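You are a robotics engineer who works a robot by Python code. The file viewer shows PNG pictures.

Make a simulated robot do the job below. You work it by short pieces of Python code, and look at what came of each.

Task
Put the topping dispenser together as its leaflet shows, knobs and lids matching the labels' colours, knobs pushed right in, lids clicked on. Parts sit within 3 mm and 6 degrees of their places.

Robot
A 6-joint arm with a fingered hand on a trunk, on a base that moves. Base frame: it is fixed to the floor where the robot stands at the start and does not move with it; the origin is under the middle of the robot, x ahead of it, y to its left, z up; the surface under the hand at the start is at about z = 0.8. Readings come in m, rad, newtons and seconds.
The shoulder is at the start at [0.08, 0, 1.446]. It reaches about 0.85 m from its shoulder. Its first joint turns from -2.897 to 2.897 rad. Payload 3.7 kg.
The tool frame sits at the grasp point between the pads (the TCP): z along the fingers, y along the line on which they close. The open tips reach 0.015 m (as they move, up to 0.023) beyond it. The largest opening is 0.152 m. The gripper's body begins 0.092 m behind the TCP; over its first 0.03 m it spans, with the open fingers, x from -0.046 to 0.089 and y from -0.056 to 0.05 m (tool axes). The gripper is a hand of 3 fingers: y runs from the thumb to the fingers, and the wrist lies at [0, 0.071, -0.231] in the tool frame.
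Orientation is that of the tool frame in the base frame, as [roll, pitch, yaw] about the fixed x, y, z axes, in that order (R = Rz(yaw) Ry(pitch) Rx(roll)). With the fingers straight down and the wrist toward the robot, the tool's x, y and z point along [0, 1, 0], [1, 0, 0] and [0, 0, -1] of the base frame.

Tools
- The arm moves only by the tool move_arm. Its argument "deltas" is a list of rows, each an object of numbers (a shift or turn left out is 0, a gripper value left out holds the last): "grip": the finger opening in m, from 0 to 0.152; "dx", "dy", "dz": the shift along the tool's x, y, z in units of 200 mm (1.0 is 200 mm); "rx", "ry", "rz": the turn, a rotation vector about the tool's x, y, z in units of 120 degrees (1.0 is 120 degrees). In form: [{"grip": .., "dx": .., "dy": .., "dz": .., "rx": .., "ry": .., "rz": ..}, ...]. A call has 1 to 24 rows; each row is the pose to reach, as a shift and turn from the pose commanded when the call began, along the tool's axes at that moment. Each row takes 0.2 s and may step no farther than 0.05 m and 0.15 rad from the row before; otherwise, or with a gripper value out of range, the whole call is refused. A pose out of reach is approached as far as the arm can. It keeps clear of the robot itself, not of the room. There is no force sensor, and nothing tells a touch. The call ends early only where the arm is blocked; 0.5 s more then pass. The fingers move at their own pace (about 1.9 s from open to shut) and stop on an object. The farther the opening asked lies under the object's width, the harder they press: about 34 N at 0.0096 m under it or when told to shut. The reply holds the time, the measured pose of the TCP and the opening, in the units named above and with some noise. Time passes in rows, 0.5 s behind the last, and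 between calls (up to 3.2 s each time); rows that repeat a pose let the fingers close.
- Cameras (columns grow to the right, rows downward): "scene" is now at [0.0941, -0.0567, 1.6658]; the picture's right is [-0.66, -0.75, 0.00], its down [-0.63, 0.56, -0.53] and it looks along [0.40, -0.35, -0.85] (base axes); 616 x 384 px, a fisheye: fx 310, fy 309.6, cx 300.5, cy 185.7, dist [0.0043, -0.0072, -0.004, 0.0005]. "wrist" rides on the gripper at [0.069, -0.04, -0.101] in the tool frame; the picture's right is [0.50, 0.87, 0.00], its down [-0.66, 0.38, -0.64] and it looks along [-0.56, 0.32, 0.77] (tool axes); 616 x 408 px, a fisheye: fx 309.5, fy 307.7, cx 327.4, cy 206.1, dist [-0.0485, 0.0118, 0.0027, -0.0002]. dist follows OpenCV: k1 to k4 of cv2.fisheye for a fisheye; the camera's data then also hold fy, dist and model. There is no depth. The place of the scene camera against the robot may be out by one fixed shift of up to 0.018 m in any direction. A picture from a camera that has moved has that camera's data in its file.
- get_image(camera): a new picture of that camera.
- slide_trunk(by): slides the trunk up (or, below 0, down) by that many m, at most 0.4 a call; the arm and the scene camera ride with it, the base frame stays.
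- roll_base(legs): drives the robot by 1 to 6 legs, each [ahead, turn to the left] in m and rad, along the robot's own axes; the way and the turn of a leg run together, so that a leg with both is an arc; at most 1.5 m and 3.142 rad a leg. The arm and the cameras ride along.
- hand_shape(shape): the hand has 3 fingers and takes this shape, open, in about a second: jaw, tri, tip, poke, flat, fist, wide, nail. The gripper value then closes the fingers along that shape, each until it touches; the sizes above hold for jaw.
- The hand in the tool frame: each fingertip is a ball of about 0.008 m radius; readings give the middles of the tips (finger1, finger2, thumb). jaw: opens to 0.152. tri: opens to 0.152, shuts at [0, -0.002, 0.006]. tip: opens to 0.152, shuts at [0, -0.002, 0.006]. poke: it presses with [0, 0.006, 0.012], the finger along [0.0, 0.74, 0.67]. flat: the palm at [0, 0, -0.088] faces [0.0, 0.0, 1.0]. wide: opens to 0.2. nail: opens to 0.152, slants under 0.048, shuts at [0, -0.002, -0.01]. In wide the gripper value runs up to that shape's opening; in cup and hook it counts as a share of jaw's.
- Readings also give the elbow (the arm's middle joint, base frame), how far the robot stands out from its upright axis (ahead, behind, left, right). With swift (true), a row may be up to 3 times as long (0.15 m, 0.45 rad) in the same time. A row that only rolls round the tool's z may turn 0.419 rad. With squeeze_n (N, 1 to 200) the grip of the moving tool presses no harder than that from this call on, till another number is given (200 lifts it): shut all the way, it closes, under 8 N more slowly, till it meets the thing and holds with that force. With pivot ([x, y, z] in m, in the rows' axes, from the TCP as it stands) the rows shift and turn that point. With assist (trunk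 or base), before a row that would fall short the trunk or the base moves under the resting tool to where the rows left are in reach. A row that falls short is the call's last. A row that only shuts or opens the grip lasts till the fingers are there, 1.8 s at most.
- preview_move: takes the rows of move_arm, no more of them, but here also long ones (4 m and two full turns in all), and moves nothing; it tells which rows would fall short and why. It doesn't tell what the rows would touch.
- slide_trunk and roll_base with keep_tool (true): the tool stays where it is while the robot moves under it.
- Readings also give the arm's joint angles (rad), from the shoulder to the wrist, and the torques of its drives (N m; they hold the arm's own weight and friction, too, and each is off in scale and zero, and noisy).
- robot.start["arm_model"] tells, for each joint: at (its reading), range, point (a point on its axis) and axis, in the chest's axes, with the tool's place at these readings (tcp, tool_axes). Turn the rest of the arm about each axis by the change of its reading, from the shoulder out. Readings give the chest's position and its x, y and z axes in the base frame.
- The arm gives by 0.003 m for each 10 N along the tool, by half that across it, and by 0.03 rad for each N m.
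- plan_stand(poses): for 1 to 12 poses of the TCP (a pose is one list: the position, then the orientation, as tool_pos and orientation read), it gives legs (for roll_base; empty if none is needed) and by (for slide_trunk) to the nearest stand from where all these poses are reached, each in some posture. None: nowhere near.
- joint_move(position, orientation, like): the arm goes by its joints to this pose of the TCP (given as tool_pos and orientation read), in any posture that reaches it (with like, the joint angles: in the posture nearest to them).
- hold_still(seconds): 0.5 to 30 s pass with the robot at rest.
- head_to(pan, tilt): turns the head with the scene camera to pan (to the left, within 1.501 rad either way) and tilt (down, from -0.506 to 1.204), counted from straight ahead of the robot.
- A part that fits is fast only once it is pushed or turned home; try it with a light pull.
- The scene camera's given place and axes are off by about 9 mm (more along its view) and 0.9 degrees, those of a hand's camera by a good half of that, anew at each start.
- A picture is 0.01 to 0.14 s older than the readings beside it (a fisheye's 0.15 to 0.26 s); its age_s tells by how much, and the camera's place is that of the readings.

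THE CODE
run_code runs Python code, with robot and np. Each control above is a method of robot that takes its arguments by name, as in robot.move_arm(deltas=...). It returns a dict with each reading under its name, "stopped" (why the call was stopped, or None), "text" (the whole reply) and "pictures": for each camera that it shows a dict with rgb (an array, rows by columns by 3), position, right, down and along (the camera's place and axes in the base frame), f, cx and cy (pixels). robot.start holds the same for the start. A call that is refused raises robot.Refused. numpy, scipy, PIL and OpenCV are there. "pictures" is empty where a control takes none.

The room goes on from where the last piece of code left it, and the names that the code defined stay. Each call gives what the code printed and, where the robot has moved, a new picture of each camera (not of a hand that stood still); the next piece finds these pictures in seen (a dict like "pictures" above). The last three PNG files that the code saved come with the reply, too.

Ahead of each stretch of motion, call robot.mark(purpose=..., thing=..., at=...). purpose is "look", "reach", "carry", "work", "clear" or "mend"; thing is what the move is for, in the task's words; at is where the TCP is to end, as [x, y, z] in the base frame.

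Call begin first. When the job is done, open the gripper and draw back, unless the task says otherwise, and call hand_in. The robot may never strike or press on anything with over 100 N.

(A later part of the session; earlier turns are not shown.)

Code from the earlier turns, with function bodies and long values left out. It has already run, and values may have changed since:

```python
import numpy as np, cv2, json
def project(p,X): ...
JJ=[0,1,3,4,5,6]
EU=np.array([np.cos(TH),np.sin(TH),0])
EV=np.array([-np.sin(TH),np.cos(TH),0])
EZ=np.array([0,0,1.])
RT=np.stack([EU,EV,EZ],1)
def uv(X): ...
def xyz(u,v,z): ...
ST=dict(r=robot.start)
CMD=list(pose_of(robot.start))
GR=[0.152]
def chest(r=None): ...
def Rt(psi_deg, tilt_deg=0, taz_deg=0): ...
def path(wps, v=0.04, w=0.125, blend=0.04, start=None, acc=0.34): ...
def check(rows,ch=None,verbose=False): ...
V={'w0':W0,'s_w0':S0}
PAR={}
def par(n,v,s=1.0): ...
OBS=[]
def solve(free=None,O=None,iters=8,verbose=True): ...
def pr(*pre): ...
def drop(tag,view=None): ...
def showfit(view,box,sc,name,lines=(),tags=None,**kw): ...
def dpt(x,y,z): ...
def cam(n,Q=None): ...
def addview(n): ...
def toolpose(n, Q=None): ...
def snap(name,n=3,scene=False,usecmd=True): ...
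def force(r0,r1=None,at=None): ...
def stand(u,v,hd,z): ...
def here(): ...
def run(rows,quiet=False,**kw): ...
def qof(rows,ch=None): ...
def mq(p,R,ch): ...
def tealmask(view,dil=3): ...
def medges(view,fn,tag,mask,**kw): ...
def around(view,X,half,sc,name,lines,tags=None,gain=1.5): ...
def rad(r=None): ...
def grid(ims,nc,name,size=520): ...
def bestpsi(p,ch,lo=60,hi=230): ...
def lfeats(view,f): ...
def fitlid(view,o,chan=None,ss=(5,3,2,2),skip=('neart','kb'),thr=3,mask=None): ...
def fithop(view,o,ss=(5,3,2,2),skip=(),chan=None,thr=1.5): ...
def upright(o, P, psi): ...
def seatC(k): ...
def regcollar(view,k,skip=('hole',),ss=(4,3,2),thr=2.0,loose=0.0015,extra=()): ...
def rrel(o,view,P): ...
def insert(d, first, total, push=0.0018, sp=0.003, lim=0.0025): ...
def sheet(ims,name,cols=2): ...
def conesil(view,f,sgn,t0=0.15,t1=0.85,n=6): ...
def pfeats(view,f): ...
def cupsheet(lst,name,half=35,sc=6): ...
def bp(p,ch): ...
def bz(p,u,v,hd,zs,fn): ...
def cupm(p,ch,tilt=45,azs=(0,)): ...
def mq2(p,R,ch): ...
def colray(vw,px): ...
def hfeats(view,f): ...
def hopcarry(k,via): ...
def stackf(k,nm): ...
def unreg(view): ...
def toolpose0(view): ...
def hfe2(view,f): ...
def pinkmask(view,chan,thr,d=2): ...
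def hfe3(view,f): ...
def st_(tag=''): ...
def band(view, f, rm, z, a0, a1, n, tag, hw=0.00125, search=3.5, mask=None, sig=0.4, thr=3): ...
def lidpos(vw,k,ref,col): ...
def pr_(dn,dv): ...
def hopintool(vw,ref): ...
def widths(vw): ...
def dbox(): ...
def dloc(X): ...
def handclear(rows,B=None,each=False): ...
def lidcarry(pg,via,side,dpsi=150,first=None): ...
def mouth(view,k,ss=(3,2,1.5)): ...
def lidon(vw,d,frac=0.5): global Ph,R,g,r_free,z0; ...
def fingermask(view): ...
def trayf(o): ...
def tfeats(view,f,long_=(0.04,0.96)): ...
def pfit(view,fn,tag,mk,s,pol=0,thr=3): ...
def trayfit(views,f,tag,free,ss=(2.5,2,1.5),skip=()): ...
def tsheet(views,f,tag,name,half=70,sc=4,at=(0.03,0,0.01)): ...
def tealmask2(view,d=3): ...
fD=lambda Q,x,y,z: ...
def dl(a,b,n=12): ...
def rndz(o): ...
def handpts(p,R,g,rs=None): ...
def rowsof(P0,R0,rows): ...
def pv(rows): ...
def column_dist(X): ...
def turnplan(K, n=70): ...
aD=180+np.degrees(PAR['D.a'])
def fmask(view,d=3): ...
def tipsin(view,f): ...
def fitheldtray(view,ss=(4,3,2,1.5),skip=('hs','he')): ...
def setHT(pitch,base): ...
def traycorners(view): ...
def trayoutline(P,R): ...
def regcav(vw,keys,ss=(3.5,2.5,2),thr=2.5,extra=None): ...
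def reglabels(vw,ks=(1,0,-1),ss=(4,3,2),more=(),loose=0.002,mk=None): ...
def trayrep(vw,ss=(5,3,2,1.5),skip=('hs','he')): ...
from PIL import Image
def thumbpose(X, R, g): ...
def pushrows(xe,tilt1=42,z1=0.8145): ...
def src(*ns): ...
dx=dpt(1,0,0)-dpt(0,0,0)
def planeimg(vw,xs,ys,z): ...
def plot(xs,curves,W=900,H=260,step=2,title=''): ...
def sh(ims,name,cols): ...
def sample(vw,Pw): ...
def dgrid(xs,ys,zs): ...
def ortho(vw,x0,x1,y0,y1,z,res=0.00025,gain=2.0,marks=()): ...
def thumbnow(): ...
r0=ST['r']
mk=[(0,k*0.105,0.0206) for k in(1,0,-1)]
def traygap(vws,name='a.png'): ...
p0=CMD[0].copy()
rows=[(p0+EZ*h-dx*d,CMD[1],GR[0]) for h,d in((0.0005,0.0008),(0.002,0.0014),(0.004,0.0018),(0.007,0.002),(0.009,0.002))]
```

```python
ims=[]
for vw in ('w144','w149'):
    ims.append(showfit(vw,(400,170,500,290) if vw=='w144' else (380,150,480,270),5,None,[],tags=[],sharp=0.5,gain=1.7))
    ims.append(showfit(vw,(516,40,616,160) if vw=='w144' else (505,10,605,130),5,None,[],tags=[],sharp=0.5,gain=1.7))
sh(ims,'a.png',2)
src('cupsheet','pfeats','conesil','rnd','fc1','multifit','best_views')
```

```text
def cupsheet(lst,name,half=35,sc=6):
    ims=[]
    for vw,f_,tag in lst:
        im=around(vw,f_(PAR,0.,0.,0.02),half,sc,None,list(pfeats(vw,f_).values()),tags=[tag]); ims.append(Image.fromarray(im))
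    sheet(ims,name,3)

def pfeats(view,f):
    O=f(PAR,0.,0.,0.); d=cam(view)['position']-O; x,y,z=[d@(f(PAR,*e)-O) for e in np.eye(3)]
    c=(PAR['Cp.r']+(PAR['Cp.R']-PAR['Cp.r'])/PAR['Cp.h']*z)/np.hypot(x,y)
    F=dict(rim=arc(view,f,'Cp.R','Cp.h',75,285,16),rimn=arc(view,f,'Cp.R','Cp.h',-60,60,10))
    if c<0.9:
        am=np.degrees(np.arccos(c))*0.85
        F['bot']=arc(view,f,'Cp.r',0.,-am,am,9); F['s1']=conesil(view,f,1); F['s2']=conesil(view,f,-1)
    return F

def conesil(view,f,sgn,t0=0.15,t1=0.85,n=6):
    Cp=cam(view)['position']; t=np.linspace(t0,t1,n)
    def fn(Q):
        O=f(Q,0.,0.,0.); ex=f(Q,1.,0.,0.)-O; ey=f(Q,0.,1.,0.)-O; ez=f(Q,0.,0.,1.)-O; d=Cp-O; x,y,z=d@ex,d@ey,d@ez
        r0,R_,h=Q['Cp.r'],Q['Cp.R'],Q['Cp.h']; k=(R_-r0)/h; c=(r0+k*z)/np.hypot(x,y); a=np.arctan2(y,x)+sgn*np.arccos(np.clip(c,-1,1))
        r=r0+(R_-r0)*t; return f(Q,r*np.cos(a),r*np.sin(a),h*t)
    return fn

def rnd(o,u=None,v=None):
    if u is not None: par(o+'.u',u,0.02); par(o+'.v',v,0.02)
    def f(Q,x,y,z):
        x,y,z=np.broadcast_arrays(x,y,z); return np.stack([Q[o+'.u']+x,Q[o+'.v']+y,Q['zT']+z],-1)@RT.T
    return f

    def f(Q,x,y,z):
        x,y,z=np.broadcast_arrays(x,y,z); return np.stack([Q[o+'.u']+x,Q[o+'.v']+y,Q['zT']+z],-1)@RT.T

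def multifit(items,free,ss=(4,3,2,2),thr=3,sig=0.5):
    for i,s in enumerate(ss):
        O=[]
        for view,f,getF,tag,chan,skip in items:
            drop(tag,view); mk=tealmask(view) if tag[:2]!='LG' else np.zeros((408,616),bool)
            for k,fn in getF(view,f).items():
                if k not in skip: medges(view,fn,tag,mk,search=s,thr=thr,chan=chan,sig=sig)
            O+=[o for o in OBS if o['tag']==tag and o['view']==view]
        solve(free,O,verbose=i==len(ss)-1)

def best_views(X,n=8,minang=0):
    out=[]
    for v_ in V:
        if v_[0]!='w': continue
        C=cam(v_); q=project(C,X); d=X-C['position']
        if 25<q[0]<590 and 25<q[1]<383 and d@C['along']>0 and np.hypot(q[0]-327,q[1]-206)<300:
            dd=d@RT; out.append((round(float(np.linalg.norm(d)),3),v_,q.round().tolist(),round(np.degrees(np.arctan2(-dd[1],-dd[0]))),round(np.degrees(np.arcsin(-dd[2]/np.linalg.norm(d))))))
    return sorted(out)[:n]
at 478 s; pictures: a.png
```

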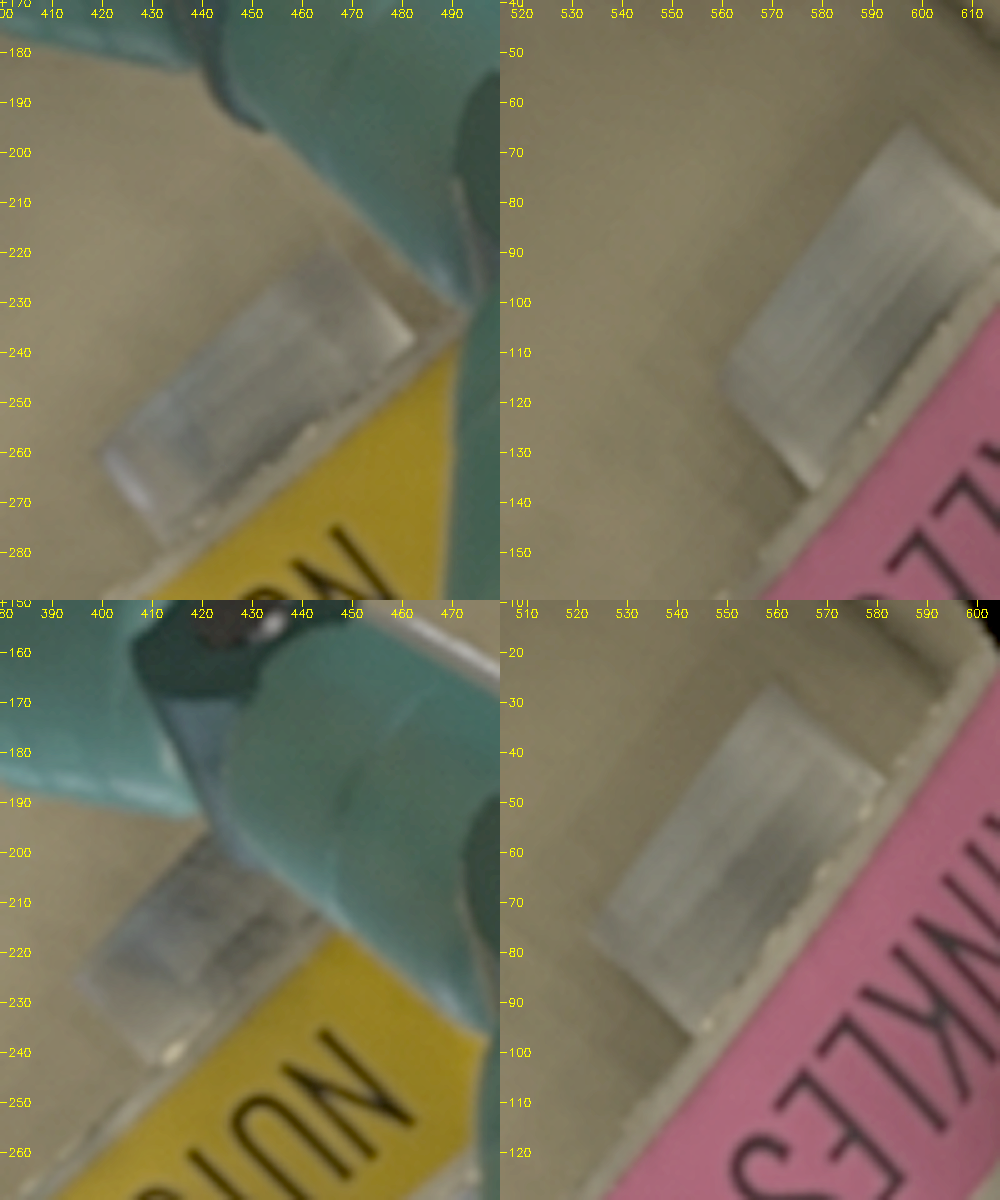

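```python
from scipy.optimize import least_squares
def ray(vw,px):
    C=cam(vw); f=lambda a:project(C,np.array(C['position'])+np.array(C['along'])*np.cos(np.hypot(*a))+(np.array(C['right'])*a[0]+np.array(C['down'])*a[1])*np.sinc(np.hypot(*a)/np.pi))-px
    a=least_squares(f,[(px[0]-327)/309,(px[1]-206)/309]).x; d=np.array(C['along'])*np.cos(np.hypot(*a))+(np.array(C['right'])*a[0]+np.array(C['down'])*a[1])*np.sinc(np.hypot(*a)/np.pi)
    o=dloc(np.array(C['position'])); return o,dloc(np.array(C['position'])+d)-o
for vw,pts in (('w144',[(419.5,261),(464,218),(560,116),(597,64)]),('w149',[(394,226),(522,77),(559,26)])):
    for p in pts:
        o,d=ray(vw,np.array(p,float)); print(vw,p,[np.round((o+d*(x-o[0])/d[0])*1000,1)[1:].tolist() for x in(-0.016,0,0.016)])
print(PAR['c1.u'],PAR['c1.v'],PAR['c2.u'],PAR['c2.v'],PAR['c3.u'],PAR['c3.v'],[PAR[f'c{i}.z'] for i in(1,2,3)])
print(chest(ST['r']), uv(chest(ST['r'])[0]))
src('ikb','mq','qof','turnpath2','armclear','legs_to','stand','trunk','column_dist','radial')
```

```text
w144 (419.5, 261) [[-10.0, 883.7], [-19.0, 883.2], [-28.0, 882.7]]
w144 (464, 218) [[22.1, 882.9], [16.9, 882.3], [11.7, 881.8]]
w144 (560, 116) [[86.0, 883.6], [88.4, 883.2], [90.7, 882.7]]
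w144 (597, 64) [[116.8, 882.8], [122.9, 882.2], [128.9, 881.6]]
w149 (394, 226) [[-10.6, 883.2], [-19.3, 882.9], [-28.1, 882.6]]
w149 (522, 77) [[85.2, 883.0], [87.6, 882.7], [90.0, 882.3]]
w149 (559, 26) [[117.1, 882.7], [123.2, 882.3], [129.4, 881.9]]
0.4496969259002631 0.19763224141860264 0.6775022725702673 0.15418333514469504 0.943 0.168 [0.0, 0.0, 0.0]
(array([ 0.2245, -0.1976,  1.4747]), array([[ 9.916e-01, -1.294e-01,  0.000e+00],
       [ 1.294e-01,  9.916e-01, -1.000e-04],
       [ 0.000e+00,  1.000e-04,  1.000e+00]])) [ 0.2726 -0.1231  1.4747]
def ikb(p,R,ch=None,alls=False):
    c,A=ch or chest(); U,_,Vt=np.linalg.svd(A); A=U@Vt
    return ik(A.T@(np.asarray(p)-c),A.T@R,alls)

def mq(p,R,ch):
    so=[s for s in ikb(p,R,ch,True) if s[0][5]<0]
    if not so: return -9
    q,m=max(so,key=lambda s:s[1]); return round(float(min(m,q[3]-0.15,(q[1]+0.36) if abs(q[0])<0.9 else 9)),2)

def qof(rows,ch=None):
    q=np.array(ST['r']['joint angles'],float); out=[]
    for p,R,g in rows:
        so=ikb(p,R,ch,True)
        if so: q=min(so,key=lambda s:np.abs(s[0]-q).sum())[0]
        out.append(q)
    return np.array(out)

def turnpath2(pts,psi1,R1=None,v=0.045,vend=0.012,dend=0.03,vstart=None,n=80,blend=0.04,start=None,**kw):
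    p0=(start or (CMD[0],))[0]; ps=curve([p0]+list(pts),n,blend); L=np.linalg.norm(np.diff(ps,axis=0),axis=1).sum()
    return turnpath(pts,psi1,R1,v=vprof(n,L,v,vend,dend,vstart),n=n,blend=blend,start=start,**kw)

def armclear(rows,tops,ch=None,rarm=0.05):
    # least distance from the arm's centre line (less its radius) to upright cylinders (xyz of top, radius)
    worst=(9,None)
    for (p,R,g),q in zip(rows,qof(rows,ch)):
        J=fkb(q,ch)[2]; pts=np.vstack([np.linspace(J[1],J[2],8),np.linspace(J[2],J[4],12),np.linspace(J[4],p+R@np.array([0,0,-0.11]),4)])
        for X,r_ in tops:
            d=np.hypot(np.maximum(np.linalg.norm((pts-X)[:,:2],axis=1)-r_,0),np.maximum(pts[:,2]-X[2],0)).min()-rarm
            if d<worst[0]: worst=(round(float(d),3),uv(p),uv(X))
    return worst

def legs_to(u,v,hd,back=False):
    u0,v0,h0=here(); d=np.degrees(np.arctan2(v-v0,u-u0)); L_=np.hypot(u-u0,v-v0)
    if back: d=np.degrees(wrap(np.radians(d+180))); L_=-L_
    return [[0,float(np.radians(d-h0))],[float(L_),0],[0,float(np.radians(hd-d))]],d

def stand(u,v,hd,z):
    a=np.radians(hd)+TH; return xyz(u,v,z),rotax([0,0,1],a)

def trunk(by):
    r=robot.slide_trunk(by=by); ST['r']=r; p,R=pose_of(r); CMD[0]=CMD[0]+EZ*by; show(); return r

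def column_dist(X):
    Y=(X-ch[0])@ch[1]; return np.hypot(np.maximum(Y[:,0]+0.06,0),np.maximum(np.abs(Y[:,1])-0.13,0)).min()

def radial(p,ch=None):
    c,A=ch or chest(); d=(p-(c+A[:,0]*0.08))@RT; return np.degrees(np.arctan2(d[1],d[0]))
at 478 s; pictures: none, as the robot has not moved
```

```python
def dbox2():
    B=list(dbox()); B[2]=np.array([-0.0336,0.058,-0.168,0.168,0.8945,0.923])
    for k in(1,0,-1): B.append([-0.0175,0.0175,k*.105-0.0165,k*.105+0.0165,0.8822,0.897])
    B.append([0.0415,0.058,-0.168,0.168,0.80,0.923]); return np.array(B)
LOW=np.array([[-0.0385,0.0415,-0.157,0.157,0.80,0.8155],[-0.0695,-0.0385,-0.019,0.015,0.80,0.8216],[-0.05,0.05,-0.157,0.157,0.79,0.8055],[-1,1,-1,1,0.7,0.804]])
def cupclear(row,cx,cy,zb,sel=slice(0,30)):
    X,r=handpts(*row); Y=dloc(X)[sel]; r=r[sel]; rho=np.hypot(Y[:,0]-cx,Y[:,1]-cy); h=Y[:,2]-zb
    hc=np.clip(h,0,0.035); Rr=0.0188+0.0047*hc/0.035
    return float((np.hypot(np.maximum(rho-Rr,0),h-hc)-r).min()*1000)
B2=dbox2()
def pose_th(x,y,z,gam,r,taz=0):
    R=Rt(taz+np.degrees(PAR['D.a']),gam,taz+np.degrees(PAR['D.a'])); g=2*(r-0.0085); return (thumbpose(dpt(x,y,z),R,g),R,g)
for k,zt in((1,0.8275),(0,0.834)):
    print('station',k)
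    for r in(0.008,0.02,0.024,0.028,0.032,0.036):
        out=[]
        for gam in(50,55,60,65,70,75,80):
            row_=pose_th(-0.0265 if r>0.01 else -0.033,k*.105,zt,gam,r)
            out.append('%d:%.0f/%.0f/%.0f'%(gam,handclear([row_],B2)[0][0],handclear([row_],LOW)[0][0],cupclear(row_,0.0014,k*.105,0.8155)))
        print(' r',r,'  '.join(out))
```

```text
station 1
 r 0.008 50:1/4/-2  55:3/4/-1  60:5/3/-1  65:9/-1/0  70:12/-6/1  75:14/-10/2  80:17/-10/3
 r 0.02 50:-7/4/-8  55:-5/4/-6  60:-5/4/-5  65:-3/2/-4  70:1/-1/-3  75:4/-6/-1  80:6/-10/0
 r 0.024 50:-10/4/-3  55:-8/4/-2  60:-7/4/0  65:-5/3/2  70:-2/1/3  75:2/-4/5  80:4/-10/6
 r 0.028 50:-10/4/1  55:-10/4/3  60:-9/4/5  65:-8/3/7  70:-4/2/9  75:-0/-3/11  80:2/-8/12
 r 0.032 50:-10/4/6  55:-10/4/9  60:-10/4/11  65:-10/3/13  70:-6/2/15  75:-3/-0/17  80:-0/-6/18
 r 0.036 50:-10/4/12  55:-10/4/15  60:-10/4/17  65:-10/4/19  70:-9/2/21  75:-6/1/23  80:-3/-4/25
station 0
 r 0.008 50:8/5/-3  55:12/3/-2  60:16/-1/-1  65:21/-4/-1  70:25/-7/0  75:28/-10/1  80:30/-10/2
 r 0.02 50:-10/6/-2  55:-7/5/0  60:-3/2/1  65:2/-2/3  70:6/-6/4  75:9/-10/5  80:10/-10/6
 r 0.024 50:-10/6/3  55:-10/5/5  60:-7/3/7  65:-3/-1/8  70:0/-5/10  75:4/-9/11  80:6/-10/12
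 r 0.028 50:-10/7/8  55:-10/6/10  60:-10/4/12  65:-9/-0/14  70:-4/-4/15  75:-1/-8/17  80:2/-10/18
 r 0.032 50:-10/7/13  55:-10/6/15  60:-10/5/17  65:-10/1/20  70:-9/-3/21  75:-6/-6/23  80:-3/-10/24
 r 0.036 50:-10/7/18  55:-10/6/21  60:-10/5/23  65:-10/3/25  70:-10/-1/27  75:-10/-5/29  80:-8/-9/31
at 478 s; pictures: none, as the robot has not moved
```

```python
CU={'c1':(0.4497,0.1976),'c2':(0.6775,0.1542),'c3':(0.943,0.168)}
def lowtcp(X,R,r,rel):  # TCP for the low fingertip's centre at X; rel=psi-taz
    a=np.radians({0:270,120:30,-120:150}[rel]); return X-R@np.array([r*np.cos(a),r*np.sin(a),0.006])
for rel in(0,120,-120):
    R=Rt(rel,30,0); print(rel,[round(float((R@np.array([np.cos(a),np.sin(a),0]))[2]),2) for a in np.radians([30,150,270])])
def pickpose(c,taz,rel=0,al=25,r=0.0304,ht=0.0105):
    R=Rt(taz+rel,al,taz); e=np.cos(np.radians(taz))*EU+np.sin(np.radians(taz))*EV
    return lowtcp(xyz(c[0],c[1],0.804+ht)-e*0.0279,R,r,rel),R
u0,v0,h0=here(); print(u0,v0,h0)
for z in(1.475,1.42,1.38,1.34,1.30,1.26):
    ch_=stand(u0,v0,h0,z)
    for rel in(0,120,-120):
        s='z %.2f rel %4d '%(z,rel)
        for n,c in CU.items():
            b=max((mq(*pickpose(c,t,rel),ch_),t) for t in range(-60,121,10)); s+=' %s %.2f@%d'%(n,*b)
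        for k,taz in((1,25),(0,0),(-1,-30)):
            R=Rt(rel,50,0); a=mq(lowtcp(dpt(-0.05,k*0.088,0.821),R,0.031,rel),R,ch_)
            R=Rt(rel+taz,57,taz); b=mq(lowtcp(dpt(-0.06,k*0.07,0.827),R,0.008,rel),R,ch_); b2=mq(lowtcp(dpt(-0.03,k*0.09,0.827),R,0.008,rel),R,ch_); s+=' | %.2f %.2f %.2f'%(a,b,b2)
        print(s)
```

```text
0 [0.25, 0.25, -0.5]
120 [-0.5, 0.25, 0.25]
-120 [0.25, -0.5, 0.25]
0.27223626914348803 -0.12477946050065435 24.666073608249633
z 1.48 rel    0  c1 0.62@-30 c2 0.65@120 c3 -9.00@120 | 0.73 0.76 0.79 | 0.75 0.86 0.80 | 0.41 0.85 0.68
z 1.48 rel  120  c1 0.89@70 c2 0.65@120 c3 -9.00@120 | 0.61 0.24 0.34 | 0.75 0.44 0.37 | 0.09 -0.12 -0.06
z 1.48 rel -120  c1 0.93@-10 c2 0.61@-50 c3 -9.00@120 | 0.38 -9.00 -9.00 | -9.00 -9.00 -9.00 | -9.00 -9.00 -9.00
z 1.42 rel    0  c1 0.46@-60 c2 0.52@-60 c3 -9.00@120 | 0.51 0.53 0.56 | 0.52 0.64 0.68 | 0.63 0.78 0.82
z 1.42 rel  120  c1 0.77@70 c2 0.57@120 c3 -9.00@120 | 0.87 0.85 0.89 | 0.82 0.94 0.90 | 0.79 0.03 0.18
z 1.42 rel -120  c1 0.78@-10 c2 0.68@-60 c3 -9.00@120 | 0.29 -9.00 -9.00 | 0.25 0.15 -9.00 | -9.00 0.61 0.41
z 1.38 rel    0  c1 0.39@-60 c2 0.37@-60 c3 -9.00@120 | 0.36 0.38 0.41 | 0.37 0.49 0.52 | 0.46 0.62 0.66
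z 1.38 rel  120  c1 0.60@70 c2 0.54@120 c3 -9.00@120 | 0.44 0.84 0.84 | 0.50 0.85 0.88 | 0.62 0.37 0.59
z 1.38 rel -120  c1 0.65@-10 c2 0.65@-60 c3 -9.00@120 | 0.24 -0.13 -0.07 | 0.18 0.11 0.19 | -9.00 0.60 0.67
z 1.34 rel    0  c1 0.24@-60 c2 0.23@-60 c3 -9.00@120 | 0.21 0.24 0.27 | 0.22 0.35 0.38 | 0.31 0.47 0.51
z 1.34 rel  120  c1 0.50@60 c2 0.52@120 c3 0.40@50 | 0.08 0.67 0.65 | 0.24 0.61 0.59 | 0.36 0.95 1.05
z 1.34 rel -120  c1 0.53@-10 c2 0.57@-60 c3 0.40@0 | 0.20 -0.23 -0.15 | 0.13 0.06 0.14 | 0.14 0.58 0.65
z 1.30 rel    0  c1 0.10@-60 c2 0.09@-60 c3 -9.00@120 | 0.06 0.10 0.13 | 0.08 0.20 0.23 | 0.17 0.33 0.36
z 1.30 rel  120  c1 0.36@60 c2 0.41@120 c3 0.66@50 | -0.11 0.50 0.48 | 0.03 0.38 0.32 | 0.16 0.78 0.87
z 1.30 rel -120  c1 0.41@-10 c2 0.48@-60 c3 0.66@0 | 0.16 -0.29 -0.20 | 0.09 0.02 0.11 | 0.08 0.55 0.63
z 1.26 rel    0  c1 -0.05@-60 c2 -0.04@-60 c3 -9.00@120 | -0.10 -0.05 -0.02 | -0.07 0.06 0.09 | 0.03 0.18 0.22
z 1.26 rel  120  c1 0.23@60 c2 0.42@30 c3 0.81@40 | 0.06 0.34 0.31 | -0.14 0.17 0.09 | -0.01 0.63 0.72
z 1.26 rel -120  c1 0.31@-20 c2 0.41@40 c3 0.79@10 | 0.14 -0.31 -0.22 | 0.06 0.00 0.08 | 0.04 0.53 0.60
at 478 s; pictures: none, as the robot has not moved
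```

```python
ch=chest(ST['r'])
print([(t,mq(*pickpose(CU['c1'],t,0,24),ch)) for t in range(-30,91,10)])
AL=24
def cuppick(c,taz,rel=0,zf=0.8334,r=0.0304):
    R=Rt(taz+rel,AL,taz); e=np.cos(np.radians(taz))*EU+np.sin(np.radians(taz))*EV
    return lowtcp(xyz(c[0],c[1],zf-1.5*r*np.sin(np.radians(AL)))-e*0.028,R,r,rel),R
pG,RG=cuppick(CU['c1'],20); print(uv(pG))
pre=pG-RG[:,2]*0.045
W=[(xyz(0.565,-0.37,0.895),Rt(0,48,0),0.04,0.03),(xyz(0.50,-0.12,0.93),Rt(8,36,8),0.056,0.045),(xyz(0.43,0.13,0.915),Rt(19,25,19),0.056,0.04),(pre,RG,0.056,0.02)]
rows=path(W,blend=0.06); check(rows); pv(rows); print(handclear(rows,B2),handclear(rows,LOW))
print([uv(x[0]).round(3).tolist() for x in rows]); print(min(column_dist(handpts(*x)[0]) for x in rows))
```

```text
[(-30, 0.42), (-20, 0.41), (-10, 0.39), (0, 0.37), (10, 0.36), (20, 0.34), (30, 0.33), (40, 0.3), (50, 0.28), (60, 0.26), (70, 0.25), (80, 0.26), (90, 0.28)]
[0.4472 0.1967 0.8327]
rows 22 min margin 0.12 max joint step 0.49 lowest elbow 1.13 end q [-0.93 -0.06  1.7   0.24 -1.78  1.05]
preview: would fall short: row 11, 12, 13, 14, 15, 16, 17, 18, 19, 20, 21, 22 (row 11: the arm would meet the robot's body; short by 0.035 m and 0.035 rad; another posture of the arm reaches the last pose; with assist the robot looks for a place from which the rows are in reach)
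fingertips at the last pose, 
((17.7, 18, 2), 0) ((5.6, 30, 1), 0)
[[0.624, -0.381, 0.859], [0.612, -0.379, 0.866], [0.592, -0.375, 0.878], [0.569, -0.358, 0.892], [0.553, -0.322, 0.902], [0.542, -0.281, 0.907], [0.531, -0.24, 0.913], [0.52, -0.198, 0.919], [0.51, -0.157, 0.924], [0.499, -0.118, 0.927], [0.489, -0.079, 0.927], [0.478, -0.042, 0.925], [0.468, -0.005, 0.923], [0.458, 0.032, 0.921], [0.447, 0.068, 0.919], [0.438, 0.102, 0.915], [0.433, 0.13, 0.909], [0.43, 0.151, 0.9], [0.43, 0.167, 0.89], [0.43, 0.18, 0.881], [0.43, 0.188, 0.876], [0.43, 0.19, 0.874]]
0.1347559544713332
at 478 s; pictures: scene, wrist
```

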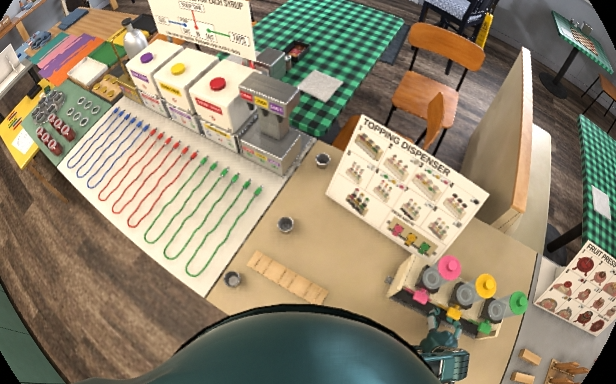

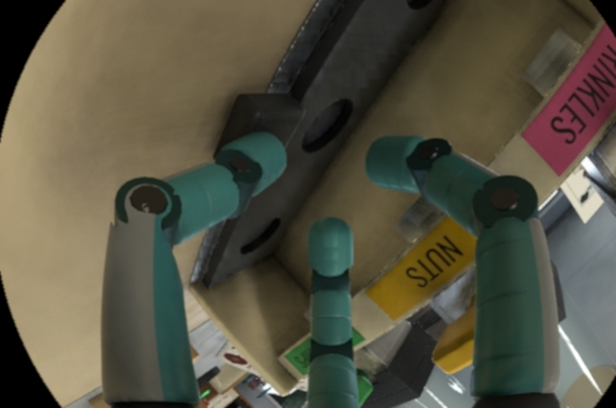

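```python
pG,RG=cuppick(CU['c1'],50); pre=pG-RG[:,2]*0.05
W=[(xyz(0.575,-0.36,0.895),Rt(0,45,0),0.04,0.03),(xyz(0.585,-0.14,0.915),Rt(10,32,10),0.056,0.045),(xyz(0.55,0.08,0.915),Rt(35,26,35),0.056,0.045),(pre,RG,0.056,0.03)]
rows=path(W,blend=0.08); check(rows); pv(rows); print(handclear(rows,B2),handclear(rows,LOW))
print([uv(x[0]).round(3).tolist() for x in rows]); print(np.round(qof(rows)[::3][:,JJ],2))
print(min((handpts(*x)[0][:,2]-handpts(*x)[1]).min() for x in rows[5:]))
```

```text
12 [0.5479 0.0544 0.9127] [-0.21 -0.26  2.02  0.01 -1.99  0.07] m 0.02 elbow [ 0.3  -0.12  1.14] wrist [0.51 0.03 1.15]
13 [0.5313 0.0866 0.9085] [-0.36 -0.23  1.98  0.04 -1.99  0.16] m 0.01 elbow [ 0.31 -0.12  1.13] wrist [0.5  0.06 1.15]
rows 20 min margin 0.01 max joint step 0.24 lowest elbow 1.13 end q [-0.86 -0.12  1.77  0.12 -1.9   0.44]
preview: every row is in reach
fingertips at the last pose, as now bent (base frame): [[0.468, 0.069, 0.878], [0.491, 0.032, 0.878], [0.45, 0.031, 0.861]]
((17.3, 18, 2), 0) ((6.0, 30, 1), 0)
[[0.624, -0.38, 0.86], [0.612, -0.376, 0.868], [0.593, -0.366, 0.882], [0.581, -0.336, 0.894], [0.578, -0.295, 0.901], [0.58, -0.25, 0.905], [0.582, -0.206, 0.909], [0.582, -0.161, 0.912], [0.579, -0.116, 0.914], [0.574, -0.072, 0.915], [0.567, -0.028, 0.915], [0.56, 0.016, 0.915], [0.548, 0.054, 0.913], [0.531, 0.087, 0.908], [0.511, 0.112, 0.903], [0.49, 0.132, 0.896], [0.468, 0.151, 0.889], [0.45, 0.167, 0.883], [0.439, 0.177, 0.88], [0.435, 0.18, 0.878]]
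[[ 1.54  0.11  1.28  0.19 -1.31 -1.16]
 [ 1.53 -0.06  1.68  0.06 -1.58 -1.12]
 [ 1.09 -0.28  1.99 -0.05 -1.75 -0.79]
 [ 0.41 -0.36  2.09 -0.06 -1.89 -0.31]
 [-0.21 -0.26  2.02  0.01 -1.99  0.07]
 [-0.6  -0.19  1.9   0.08 -1.96  0.3 ]
 [-0.85 -0.13  1.78  0.12 -1.91  0.44]]
0.8500489884351112
at 478 s; pictures: scene, wrist
```

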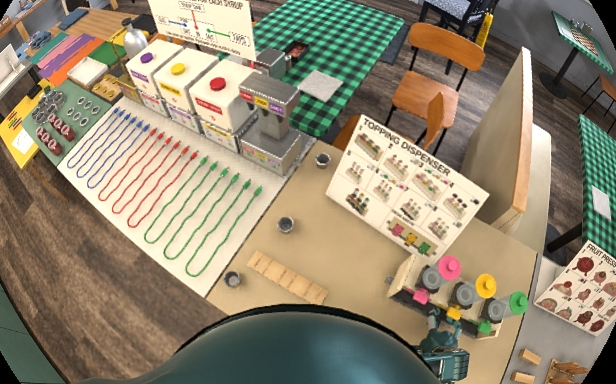

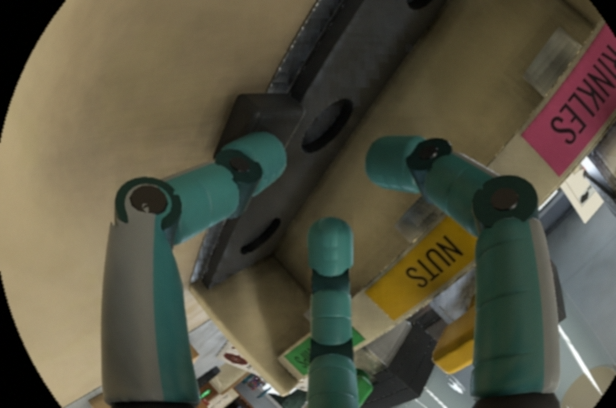

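```python
W=[(xyz(0.575,-0.36,0.895),Rt(0,46,0),0.04,0.03),(xyz(0.59,-0.14,0.905),Rt(10,38,10),0.056,0.045),(xyz(0.56,0.09,0.905),Rt(38,33,38),0.056,0.045),(pre,RG,0.056,0.03)]
rows=path(W,blend=0.08); ok=check(rows); r_=pv(rows); print(handclear(rows,B2),handclear(rows[2:],B2),min((handpts(*x)[0][:,2]-handpts(*x)[1]).min() for x in rows[5:]))
assert ok and 'every row' in r_['text']
robot.mark(purpose='reach',thing='steel cup',at=pG.tolist())
run(rows); snap('w150')
Image.fromarray(V['w150']['rgb']).resize((1232,816),Image.LANCZOS).save('a.png')
```

```text
rows 20 min margin 0.10 max joint step 0.25 lowest elbow 1.13 end q [-0.86 -0.12  1.77  0.12 -1.9   0.44]
preview: would fall short: row 10, 11, 12, 13, 14, 15, 16, 17, 18, 19, 20 (row 10: the arm would meet the robot's body; short by 0.029 m and 0.052 rad; another posture of the arm reaches the last pose; with assist the robot looks for a place from which the rows are in reach)
fingertips at the last pose, as n
((17.4, 18, 2), 0) ((19.5, 15, 0), 4) 0.8500489884351112
Traceback (most recent call last):
  File "code292", line 3, in <module>
    assert ok and 'every row' in r_['text']
           ^^^^^^^^^^^^^^^^^^^^^^^^^^^^^^^^
AssertionError
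at 478 s; pictures: scene, wrist
```

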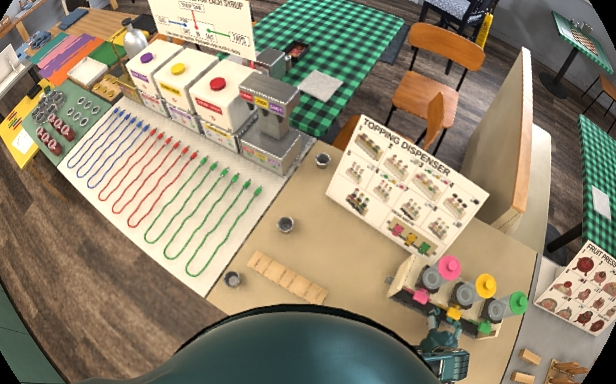

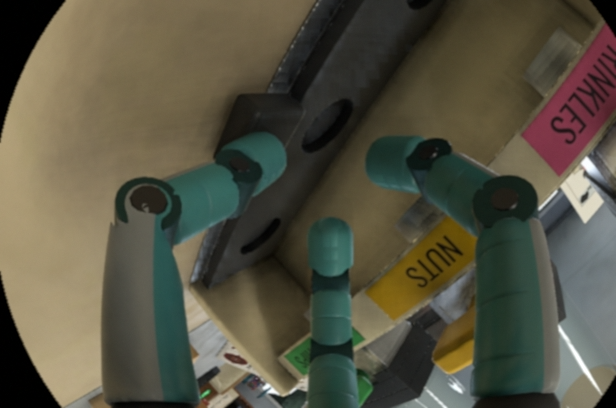

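```python
W=[(xyz(0.57,-0.36,0.895),Rt(0,46,0),0.04,0.03),(xyz(0.59,-0.20,0.905),Rt(3,38,3),0.056,0.045),(xyz(0.645,-0.05,0.905),Rt(18,34,18),0.056,0.045),(xyz(0.56,0.125,0.905),Rt(42,30,42),0.056,0.045),(pre,RG,0.056,0.03)]
rows=path(W,blend=0.08); ok=check(rows); r_=pv(rows); print(handclear(rows,B2),handclear(rows[2:],B2),min((handpts(*x)[0][:,2]-handpts(*x)[1]).min() for x in rows[5:])); print(qof(rows)[:,1].min())
assert ok and 'every row' in r_['text'] and handclear(rows,B2)[0][0]>12
robot.mark(purpose='reach',thing='steel cup',at=pG.tolist())
run(rows); snap('w150')
Image.fromarray(V['w150']['rgb']).resize((1232,816),Image.LANCZOS).save('a.png')
```

```text
rows 21 min margin 0.09 max joint step 0.22 lowest elbow 1.13 end q [-0.86 -0.12  1.77  0.12 -1.9   0.44]
preview: every row is in reach
fingertips at the last pose, as now bent (base frame): [[0.468, 0.069, 0.878], [0.491, 0.032, 0.878], [0.45, 0.031, 0.861]]
((11.0, 17, 0), 7) ((11.0, 17, 0), 5) 0.8500489884351112
-0.3035093486542898
Traceback (most recent call last):
  File "code293", line 3, in <module>
    assert ok and 'every row' in r_['text'] and handclear(rows,B2)[0][0]>12
           ^^^^^^^^^^^^^^^^^^^^^^^^^^^^^^^^^^^^^^^^^^^^^^^^^^^^^^^^^^^^^^^^
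AssertionError
at 478 s; pictures: scene, wrist
```

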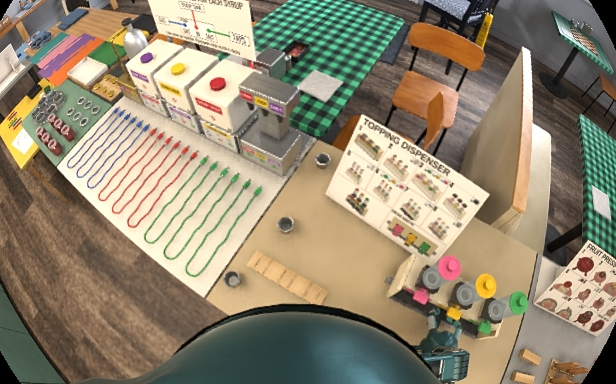

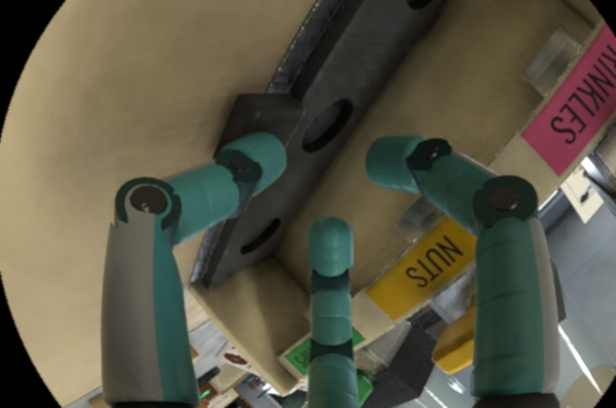

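```python
W=[(xyz(0.565,-0.36,0.895),Rt(0,46,0),0.036,0.03),(xyz(0.575,-0.18,0.905),Rt(3,37,3),0.046,0.045),(xyz(0.645,-0.05,0.905),Rt(18,33,18),0.056,0.045),(xyz(0.56,0.125,0.905),Rt(42,30,42),0.056,0.045),(pre,RG,0.056,0.03)]
rows=path(W,blend=0.07); ok=check(rows); r_=pv(rows); print(handclear(rows,B2),handclear(rows[2:],B2)); print(qof(rows)[:,1].min())
assert ok and 'every row' in r_['text'] and handclear(rows,B2)[0][0]>15
robot.mark(purpose='reach',thing='steel cup',at=pG.tolist())
run(rows); snap('w150')
Image.fromarray(V['w150']['rgb']).resize((1232,816),Image.LANCZOS).save('a.png')
```

```text
rows 21 min margin 0.09 max joint step 0.24 lowest elbow 1.13 end q [-0.86 -0.12  1.77  0.12 -1.9   0.44]
preview: every row is in reach
fingertips at the last pose, as now bent (base frame): [[0.468, 0.069, 0.878], [0.491, 0.032, 0.878], [0.45, 0.031, 0.861]]
((17.8, 18, 2), 0) ((27.3, 16, 0), 5)
-0.34548914764314
t 483.1 uvz [0.4335 0.1774 0.8795] psi 49.7 zdir [ 0.266  0.31  -0.913] w 0.0559 stopped None
   meas-cmd mm [-1.5 -2.6  1.1] deg [ 0.   -0.15 -0.34] q [-0.867, -0.126, 0.0, 1.78, 0.119, -1.906, 0.454] tq [0.23, 3.53, -0.47, 4.78, 0.13, -0.05, -0.1] chest z 1.4747
   tips [[0.0308, 0.0186, 0.006], [-0.0307, 0.0179, 0.0067], [0.0003, -0.036, 0.0054]]
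at 483 s; pictures: scene, wrist, a.png
```

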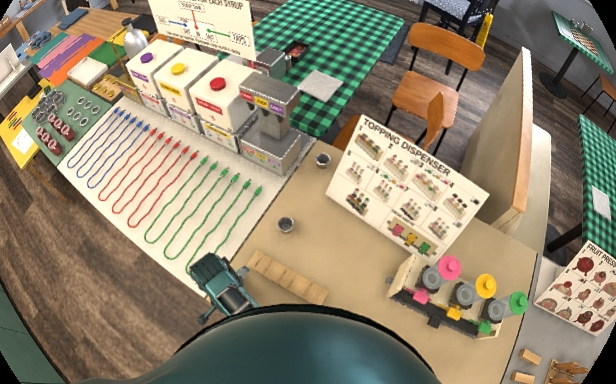

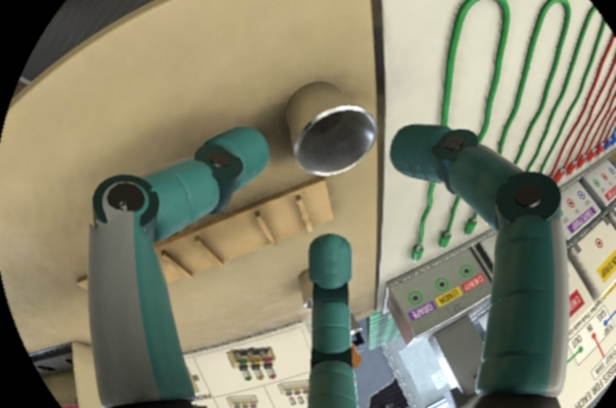

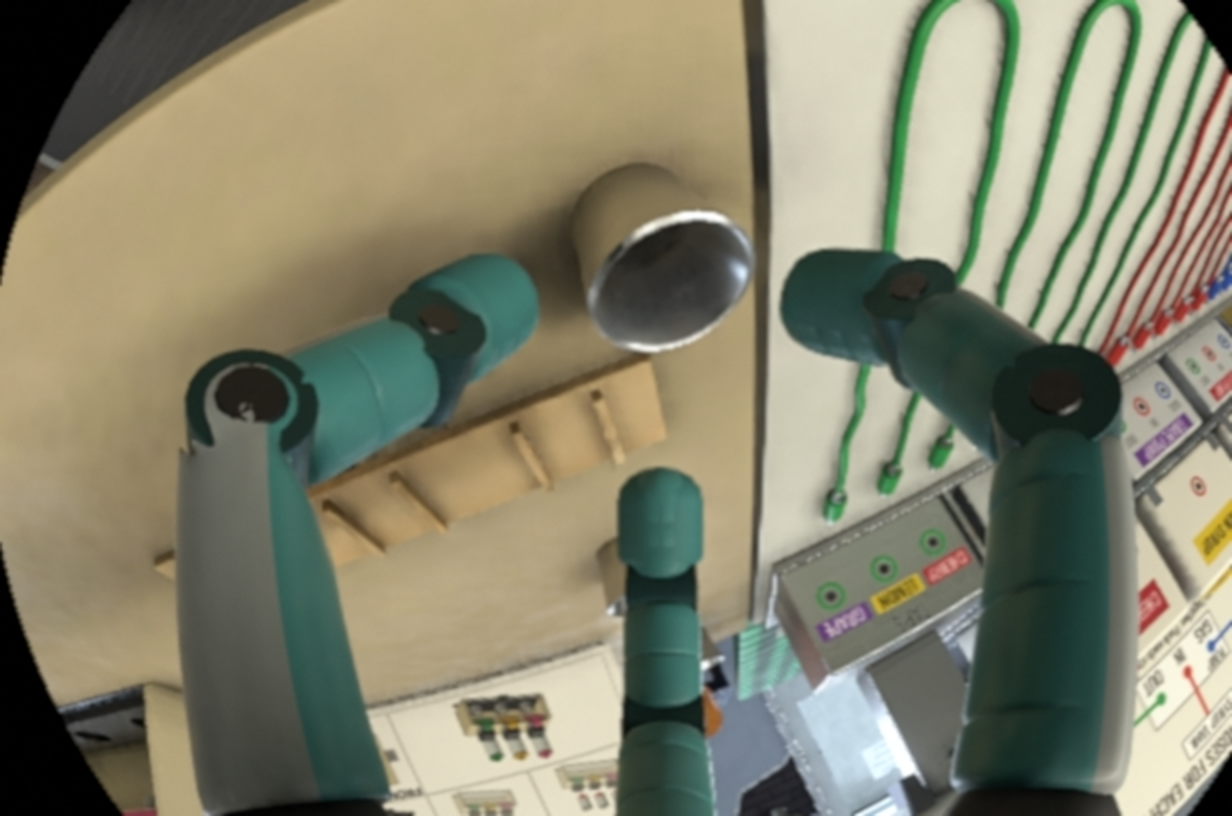

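```python
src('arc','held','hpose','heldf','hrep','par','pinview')
par('Cp.z',0.0026,0.002); par('Cp.B',0.0235,0.003); par('Cp.H',0.0345,0.003); par('Cp.k',0.0222,0.003); par('Cp.b',0.0188,0.003)
def cupon(o):
    def f(Q,x,y,z):
        x,y,z=np.broadcast_arrays(x,y,z); return np.stack([Q[o+'.u']+x,Q[o+'.v']+y,Q['zT']+Q['Cp.z']+z],-1)@RT.T
    return f
gc1=cupon('c1'); addview('w150')
PAR['Cp.h']=0.0347; PAR['Cp.R']=0.0226
F=pfeats('w150',gc1)
sh([around('w150',gc1(PAR,0.,0.,0.02),65,7,None,list(F.values()),tags=[],gain=1.0),around('w150',gc1(PAR,0.,0.,0.02),65,7,None,[],tags=[],gain=1.2)],'a.png',2)
```

```text
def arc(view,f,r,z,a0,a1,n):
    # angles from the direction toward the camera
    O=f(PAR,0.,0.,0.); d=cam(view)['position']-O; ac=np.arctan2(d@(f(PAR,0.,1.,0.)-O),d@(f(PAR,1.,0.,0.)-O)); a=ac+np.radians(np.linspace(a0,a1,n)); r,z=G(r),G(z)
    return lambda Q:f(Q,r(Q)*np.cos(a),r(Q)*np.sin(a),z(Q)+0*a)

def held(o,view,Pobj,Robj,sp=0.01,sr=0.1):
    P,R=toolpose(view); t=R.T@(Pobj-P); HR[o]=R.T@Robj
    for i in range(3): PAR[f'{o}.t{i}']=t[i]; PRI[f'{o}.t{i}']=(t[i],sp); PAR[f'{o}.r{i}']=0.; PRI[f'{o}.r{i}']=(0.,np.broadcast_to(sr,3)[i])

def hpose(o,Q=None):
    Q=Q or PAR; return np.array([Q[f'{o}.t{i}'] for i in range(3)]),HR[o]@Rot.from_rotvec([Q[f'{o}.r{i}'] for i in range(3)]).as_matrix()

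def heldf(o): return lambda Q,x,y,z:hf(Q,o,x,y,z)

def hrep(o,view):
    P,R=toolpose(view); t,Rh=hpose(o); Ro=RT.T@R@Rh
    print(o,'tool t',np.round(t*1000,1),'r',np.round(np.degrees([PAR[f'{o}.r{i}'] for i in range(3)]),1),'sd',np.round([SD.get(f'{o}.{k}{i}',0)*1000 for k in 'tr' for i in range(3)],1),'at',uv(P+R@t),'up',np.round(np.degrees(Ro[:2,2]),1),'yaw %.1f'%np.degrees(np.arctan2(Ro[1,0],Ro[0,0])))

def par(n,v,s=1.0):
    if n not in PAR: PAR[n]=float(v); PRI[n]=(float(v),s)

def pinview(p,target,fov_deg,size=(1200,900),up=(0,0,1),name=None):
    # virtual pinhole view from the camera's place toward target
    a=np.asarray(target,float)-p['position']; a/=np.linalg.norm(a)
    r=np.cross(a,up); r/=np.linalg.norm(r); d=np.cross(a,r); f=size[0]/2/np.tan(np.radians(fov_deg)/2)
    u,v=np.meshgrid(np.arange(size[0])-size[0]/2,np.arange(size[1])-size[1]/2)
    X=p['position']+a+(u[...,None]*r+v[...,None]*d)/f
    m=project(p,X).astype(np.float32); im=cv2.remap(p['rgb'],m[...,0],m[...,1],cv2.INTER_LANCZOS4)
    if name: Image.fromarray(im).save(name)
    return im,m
at 483 s; pictures: a.png
```

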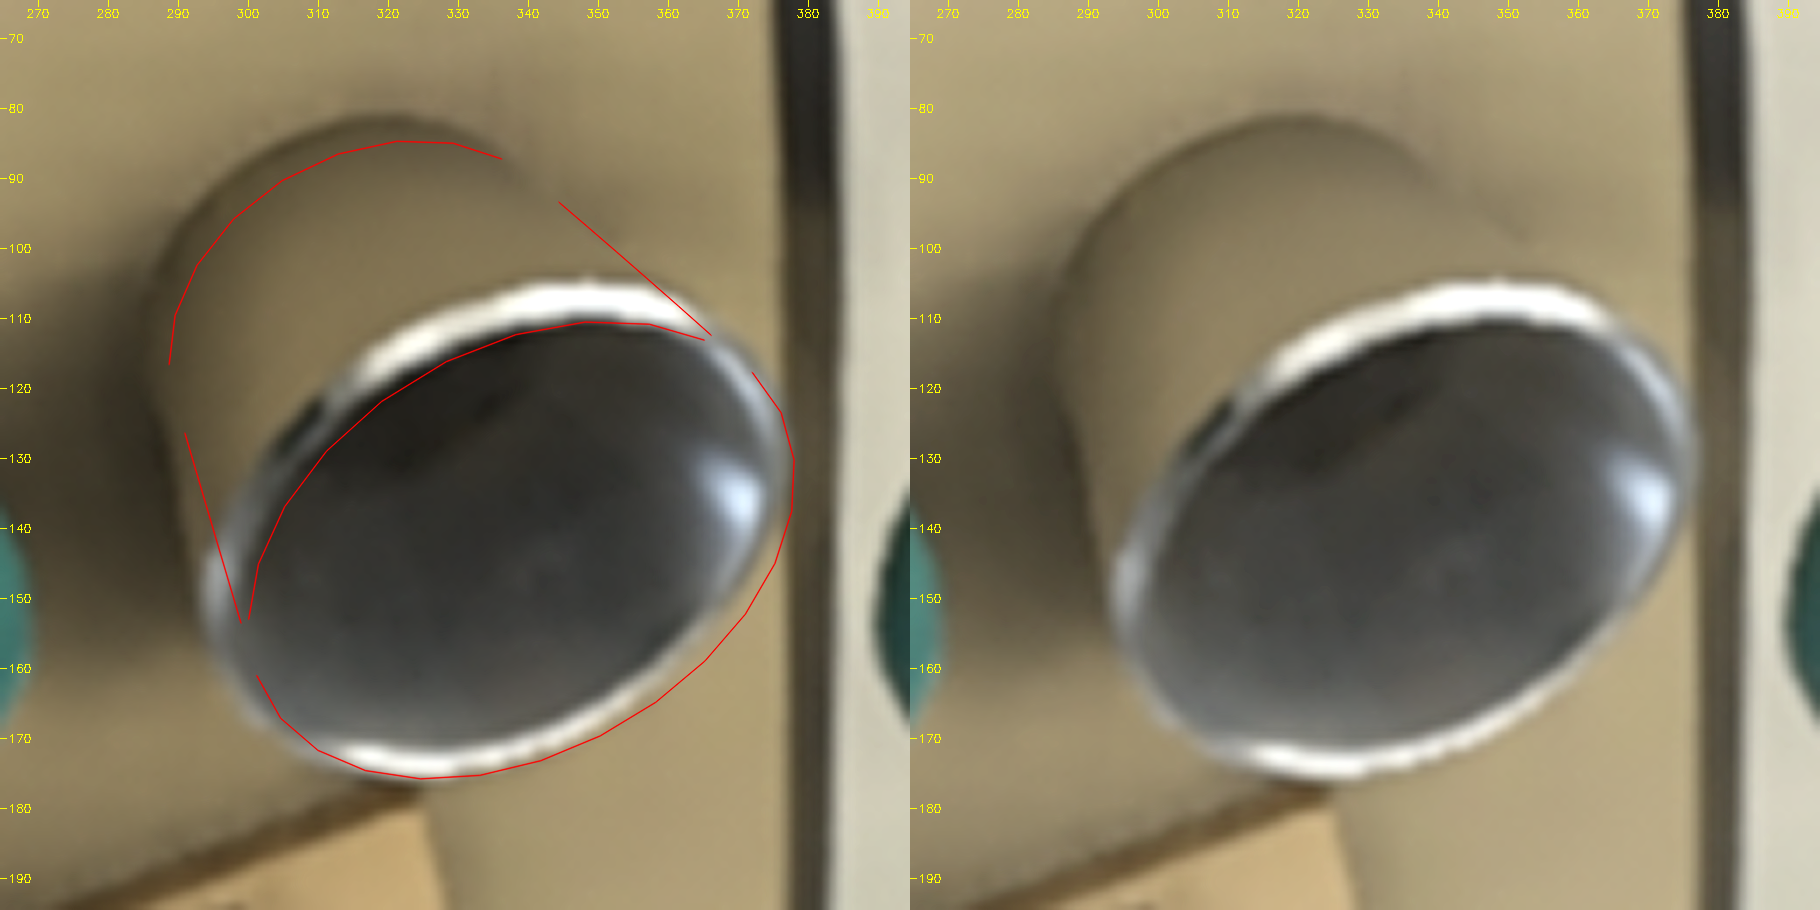

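```python
par('Cq.R',0.0226,0.002); par('Cq.t',0.0011,0.0004); par('Cq.H',0.034,0.002)
def torus(view,f,a0,a1,n,sg):
    Cp=np.array(cam(view)['position']); O=f(PAR,0.,0.,0.); d=Cp-O; ac=np.arctan2(d@(f(PAR,0.,1.,0.)-O),d@(f(PAR,1.,0.,0.)-O)); a=ac+np.radians(np.linspace(a0,a1,n))
    def fn(Q):
        X=f(Q,Q['Cq.R']*np.cos(a),Q['Cq.R']*np.sin(a),Q['Cq.H']+0*a); c=f(Q,0.,0.,Q['Cq.H']); T=f(Q,-np.sin(a),np.cos(a),Q['Cq.H']+0*a)-c
        nn=np.cross(T,Cp-X); nn/=np.linalg.norm(nn,axis=1)[:,None]; nn*=np.sign((nn*(X-c)).sum(1))[:,None]
        return X+sg*Q['Cq.t']*nn
    return fn
def cfeats(view,f):
    F=pfeats(view,f); F.pop('rim'); F.pop('rimn')
    F['ro']=torus(view,f,75,285,22,1); F['ron']=torus(view,f,-65,65,12,1); F['ri']=torus(view,f,-75,75,14,-1); return F
def cupfit(views,f,tag,free,ss=(4,3,2,1.5),skip=(),thr=3):
    for i,s in enumerate(ss):
        for vw in views:
            addview(vw); drop(tag,vw); mk_=tealmask(vw,3)
            for n_,fn in cfeats(vw,f).items():
                if n_ not in skip: medges(vw,fn,tag,mk_,search=s,thr=thr,sig=0.4)
        solve(free,[o for o in OBS if o['tag']==tag and o['view'] in views],verbose=i==len(ss)-1)
o_,d_=ray('w150',np.array([335.,141.])); X=dpt(*(o_+d_*(0.8382-o_[2])/d_[2])); print(uv(X)); PAR['c1.u'],PAR['c1.v']=uv(X)[:2]
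cupfit(['w150'],gc1,'Cu',lambda n:n in('c1.u','c1.v'),ss=(2,1.5))
cupfit(['w150'],gc1,'Cu',lambda n:n in('c1.u','c1.v','Cq.R','Cq.t','Cq.H','Cp.r','Cp.R'),ss=(2,1.5,1.5))
pr('c1.'); pr('Cq.'); pr('Cp.')
around('w150',gc1(PAR,0.,0.,0.02),65,7,'a.png',list(cfeats('w150',gc1).values()),tags=['Cu'],gain=1.0);
```

```text
[0.4458 0.1952 0.8382]
rms 1.8 n 41
rms 1.1 n 55
  off w150 Cu [ 0.6 -0.4 -1.9 -0.2]
c1.u=445.9(0.3)  c1.v=195.6(0.1)  c1.z=0.0(0.0)
Cq.R=22.1(0.1)  Cq.t=1.1(0.1)  Cq.H=35.7(0.4)
Cp.R=22.8(0.2)  Cp.r=18.4(0.3)  Cp.h=34.7(0.1)  Cp.z=2.6(0.0)  Cp.B=23.5(0.0)  Cp.H=34.5(0.0)  Cp.k=22.2(0.0)  Cp.b=18.8(0.0)
at 483 s; pictures: a.png
```

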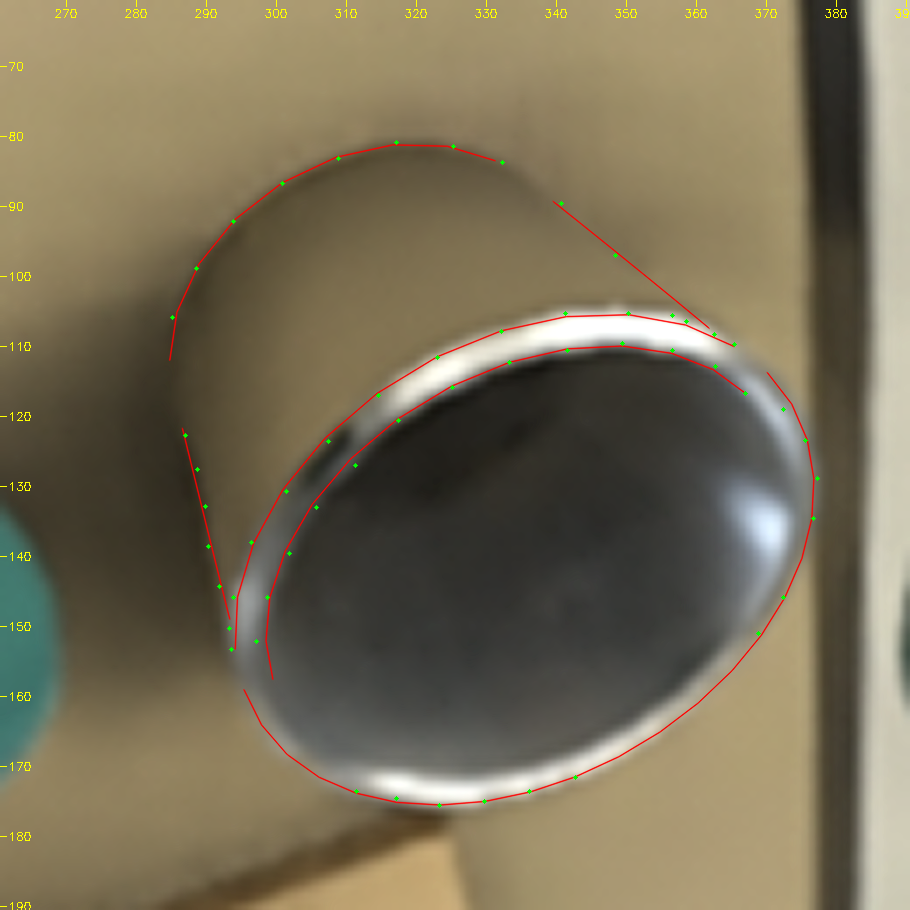

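```python
P_,R_=toolpose('w150'); e0=P_-CMD[0]; print('view-cmd',uv(P_)-uv(CMD[0]))
pG,RG=cuppick((PAR['c1.u'],PAR['c1.v']),50,zf=0.8336); pG=pG-e0*np.array([1,1,0.5])
rows=path([(pG+EZ*0.002-RG[:,2]*0.012,RG,0.056,0.02),(pG+EZ*0.002,RG,0.056,0.008)],blend=0.005)
def cupclear2(row,C,sel=slice(0,45)):
    X,r=handpts(*row); X=X[sel]; r=r[sel]; rho=np.linalg.norm((X-C)[:,:2],axis=1); h=X[:,2]-C[2]; hc=np.clip(h,0,0.036); Rr=0.0184+0.0047*hc/0.036
    return round(float((np.hypot(np.maximum(rho-Rr,0),h-hc)-r).min()*1000),1)
C=gc1(PAR,0.,0.,0.)-e0; print([cupclear2(x,C) for x in rows],(handpts(*rows[-1])[0][:,2]-handpts(*rows[-1])[1]).min())
rows+=[(pG+EZ*0.001,RG,0.047),(pG,RG,0.038),(pG,RG,0.038)]
check(rows); run(rows,squeeze_n=10); print(rad()*1000); snap('w151')
Image.fromarray(V['w151']['rgb']).resize((1232,816),Image.LANCZOS).save('a.png')
```

```text
view-cmd [-0.0012 -0.0023  0.0012]
[24.9, 18.9, 12.5, 4.5, 3.8, 4.6, 4.9] 0.8059643117110585
rows 10 min margin 0.11 max joint step 0.07 lowest elbow 1.13 end q [-0.84 -0.05  1.52  0.11 -1.73  0.4 ]
t 485.7 uvz [0.4449 0.194  0.8322] psi 50.2 zdir [ 0.262  0.311 -0.914] w 0.0427 stopped None
   meas-cmd mm [-0.5 -1.8 -0.1] deg [-0.09 -0.08  0.12] q [-0.846, -0.052, 0.0, 1.524, 0.106, -1.73, 0.401] tq [0.07, 4.75, -0.1, 4.36, 0.01, -0.14, -0.05] chest z 1.4747
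   tips [[0.0249, 0.0139, 0.0047], [-0.0262, 0.0148, 0.0058], [-0.0004, -0.028, 0.0057]]
[28.51701247 30.09119473 28.002857  ]
at 486 s; pictures: scene, wrist, a.png
```

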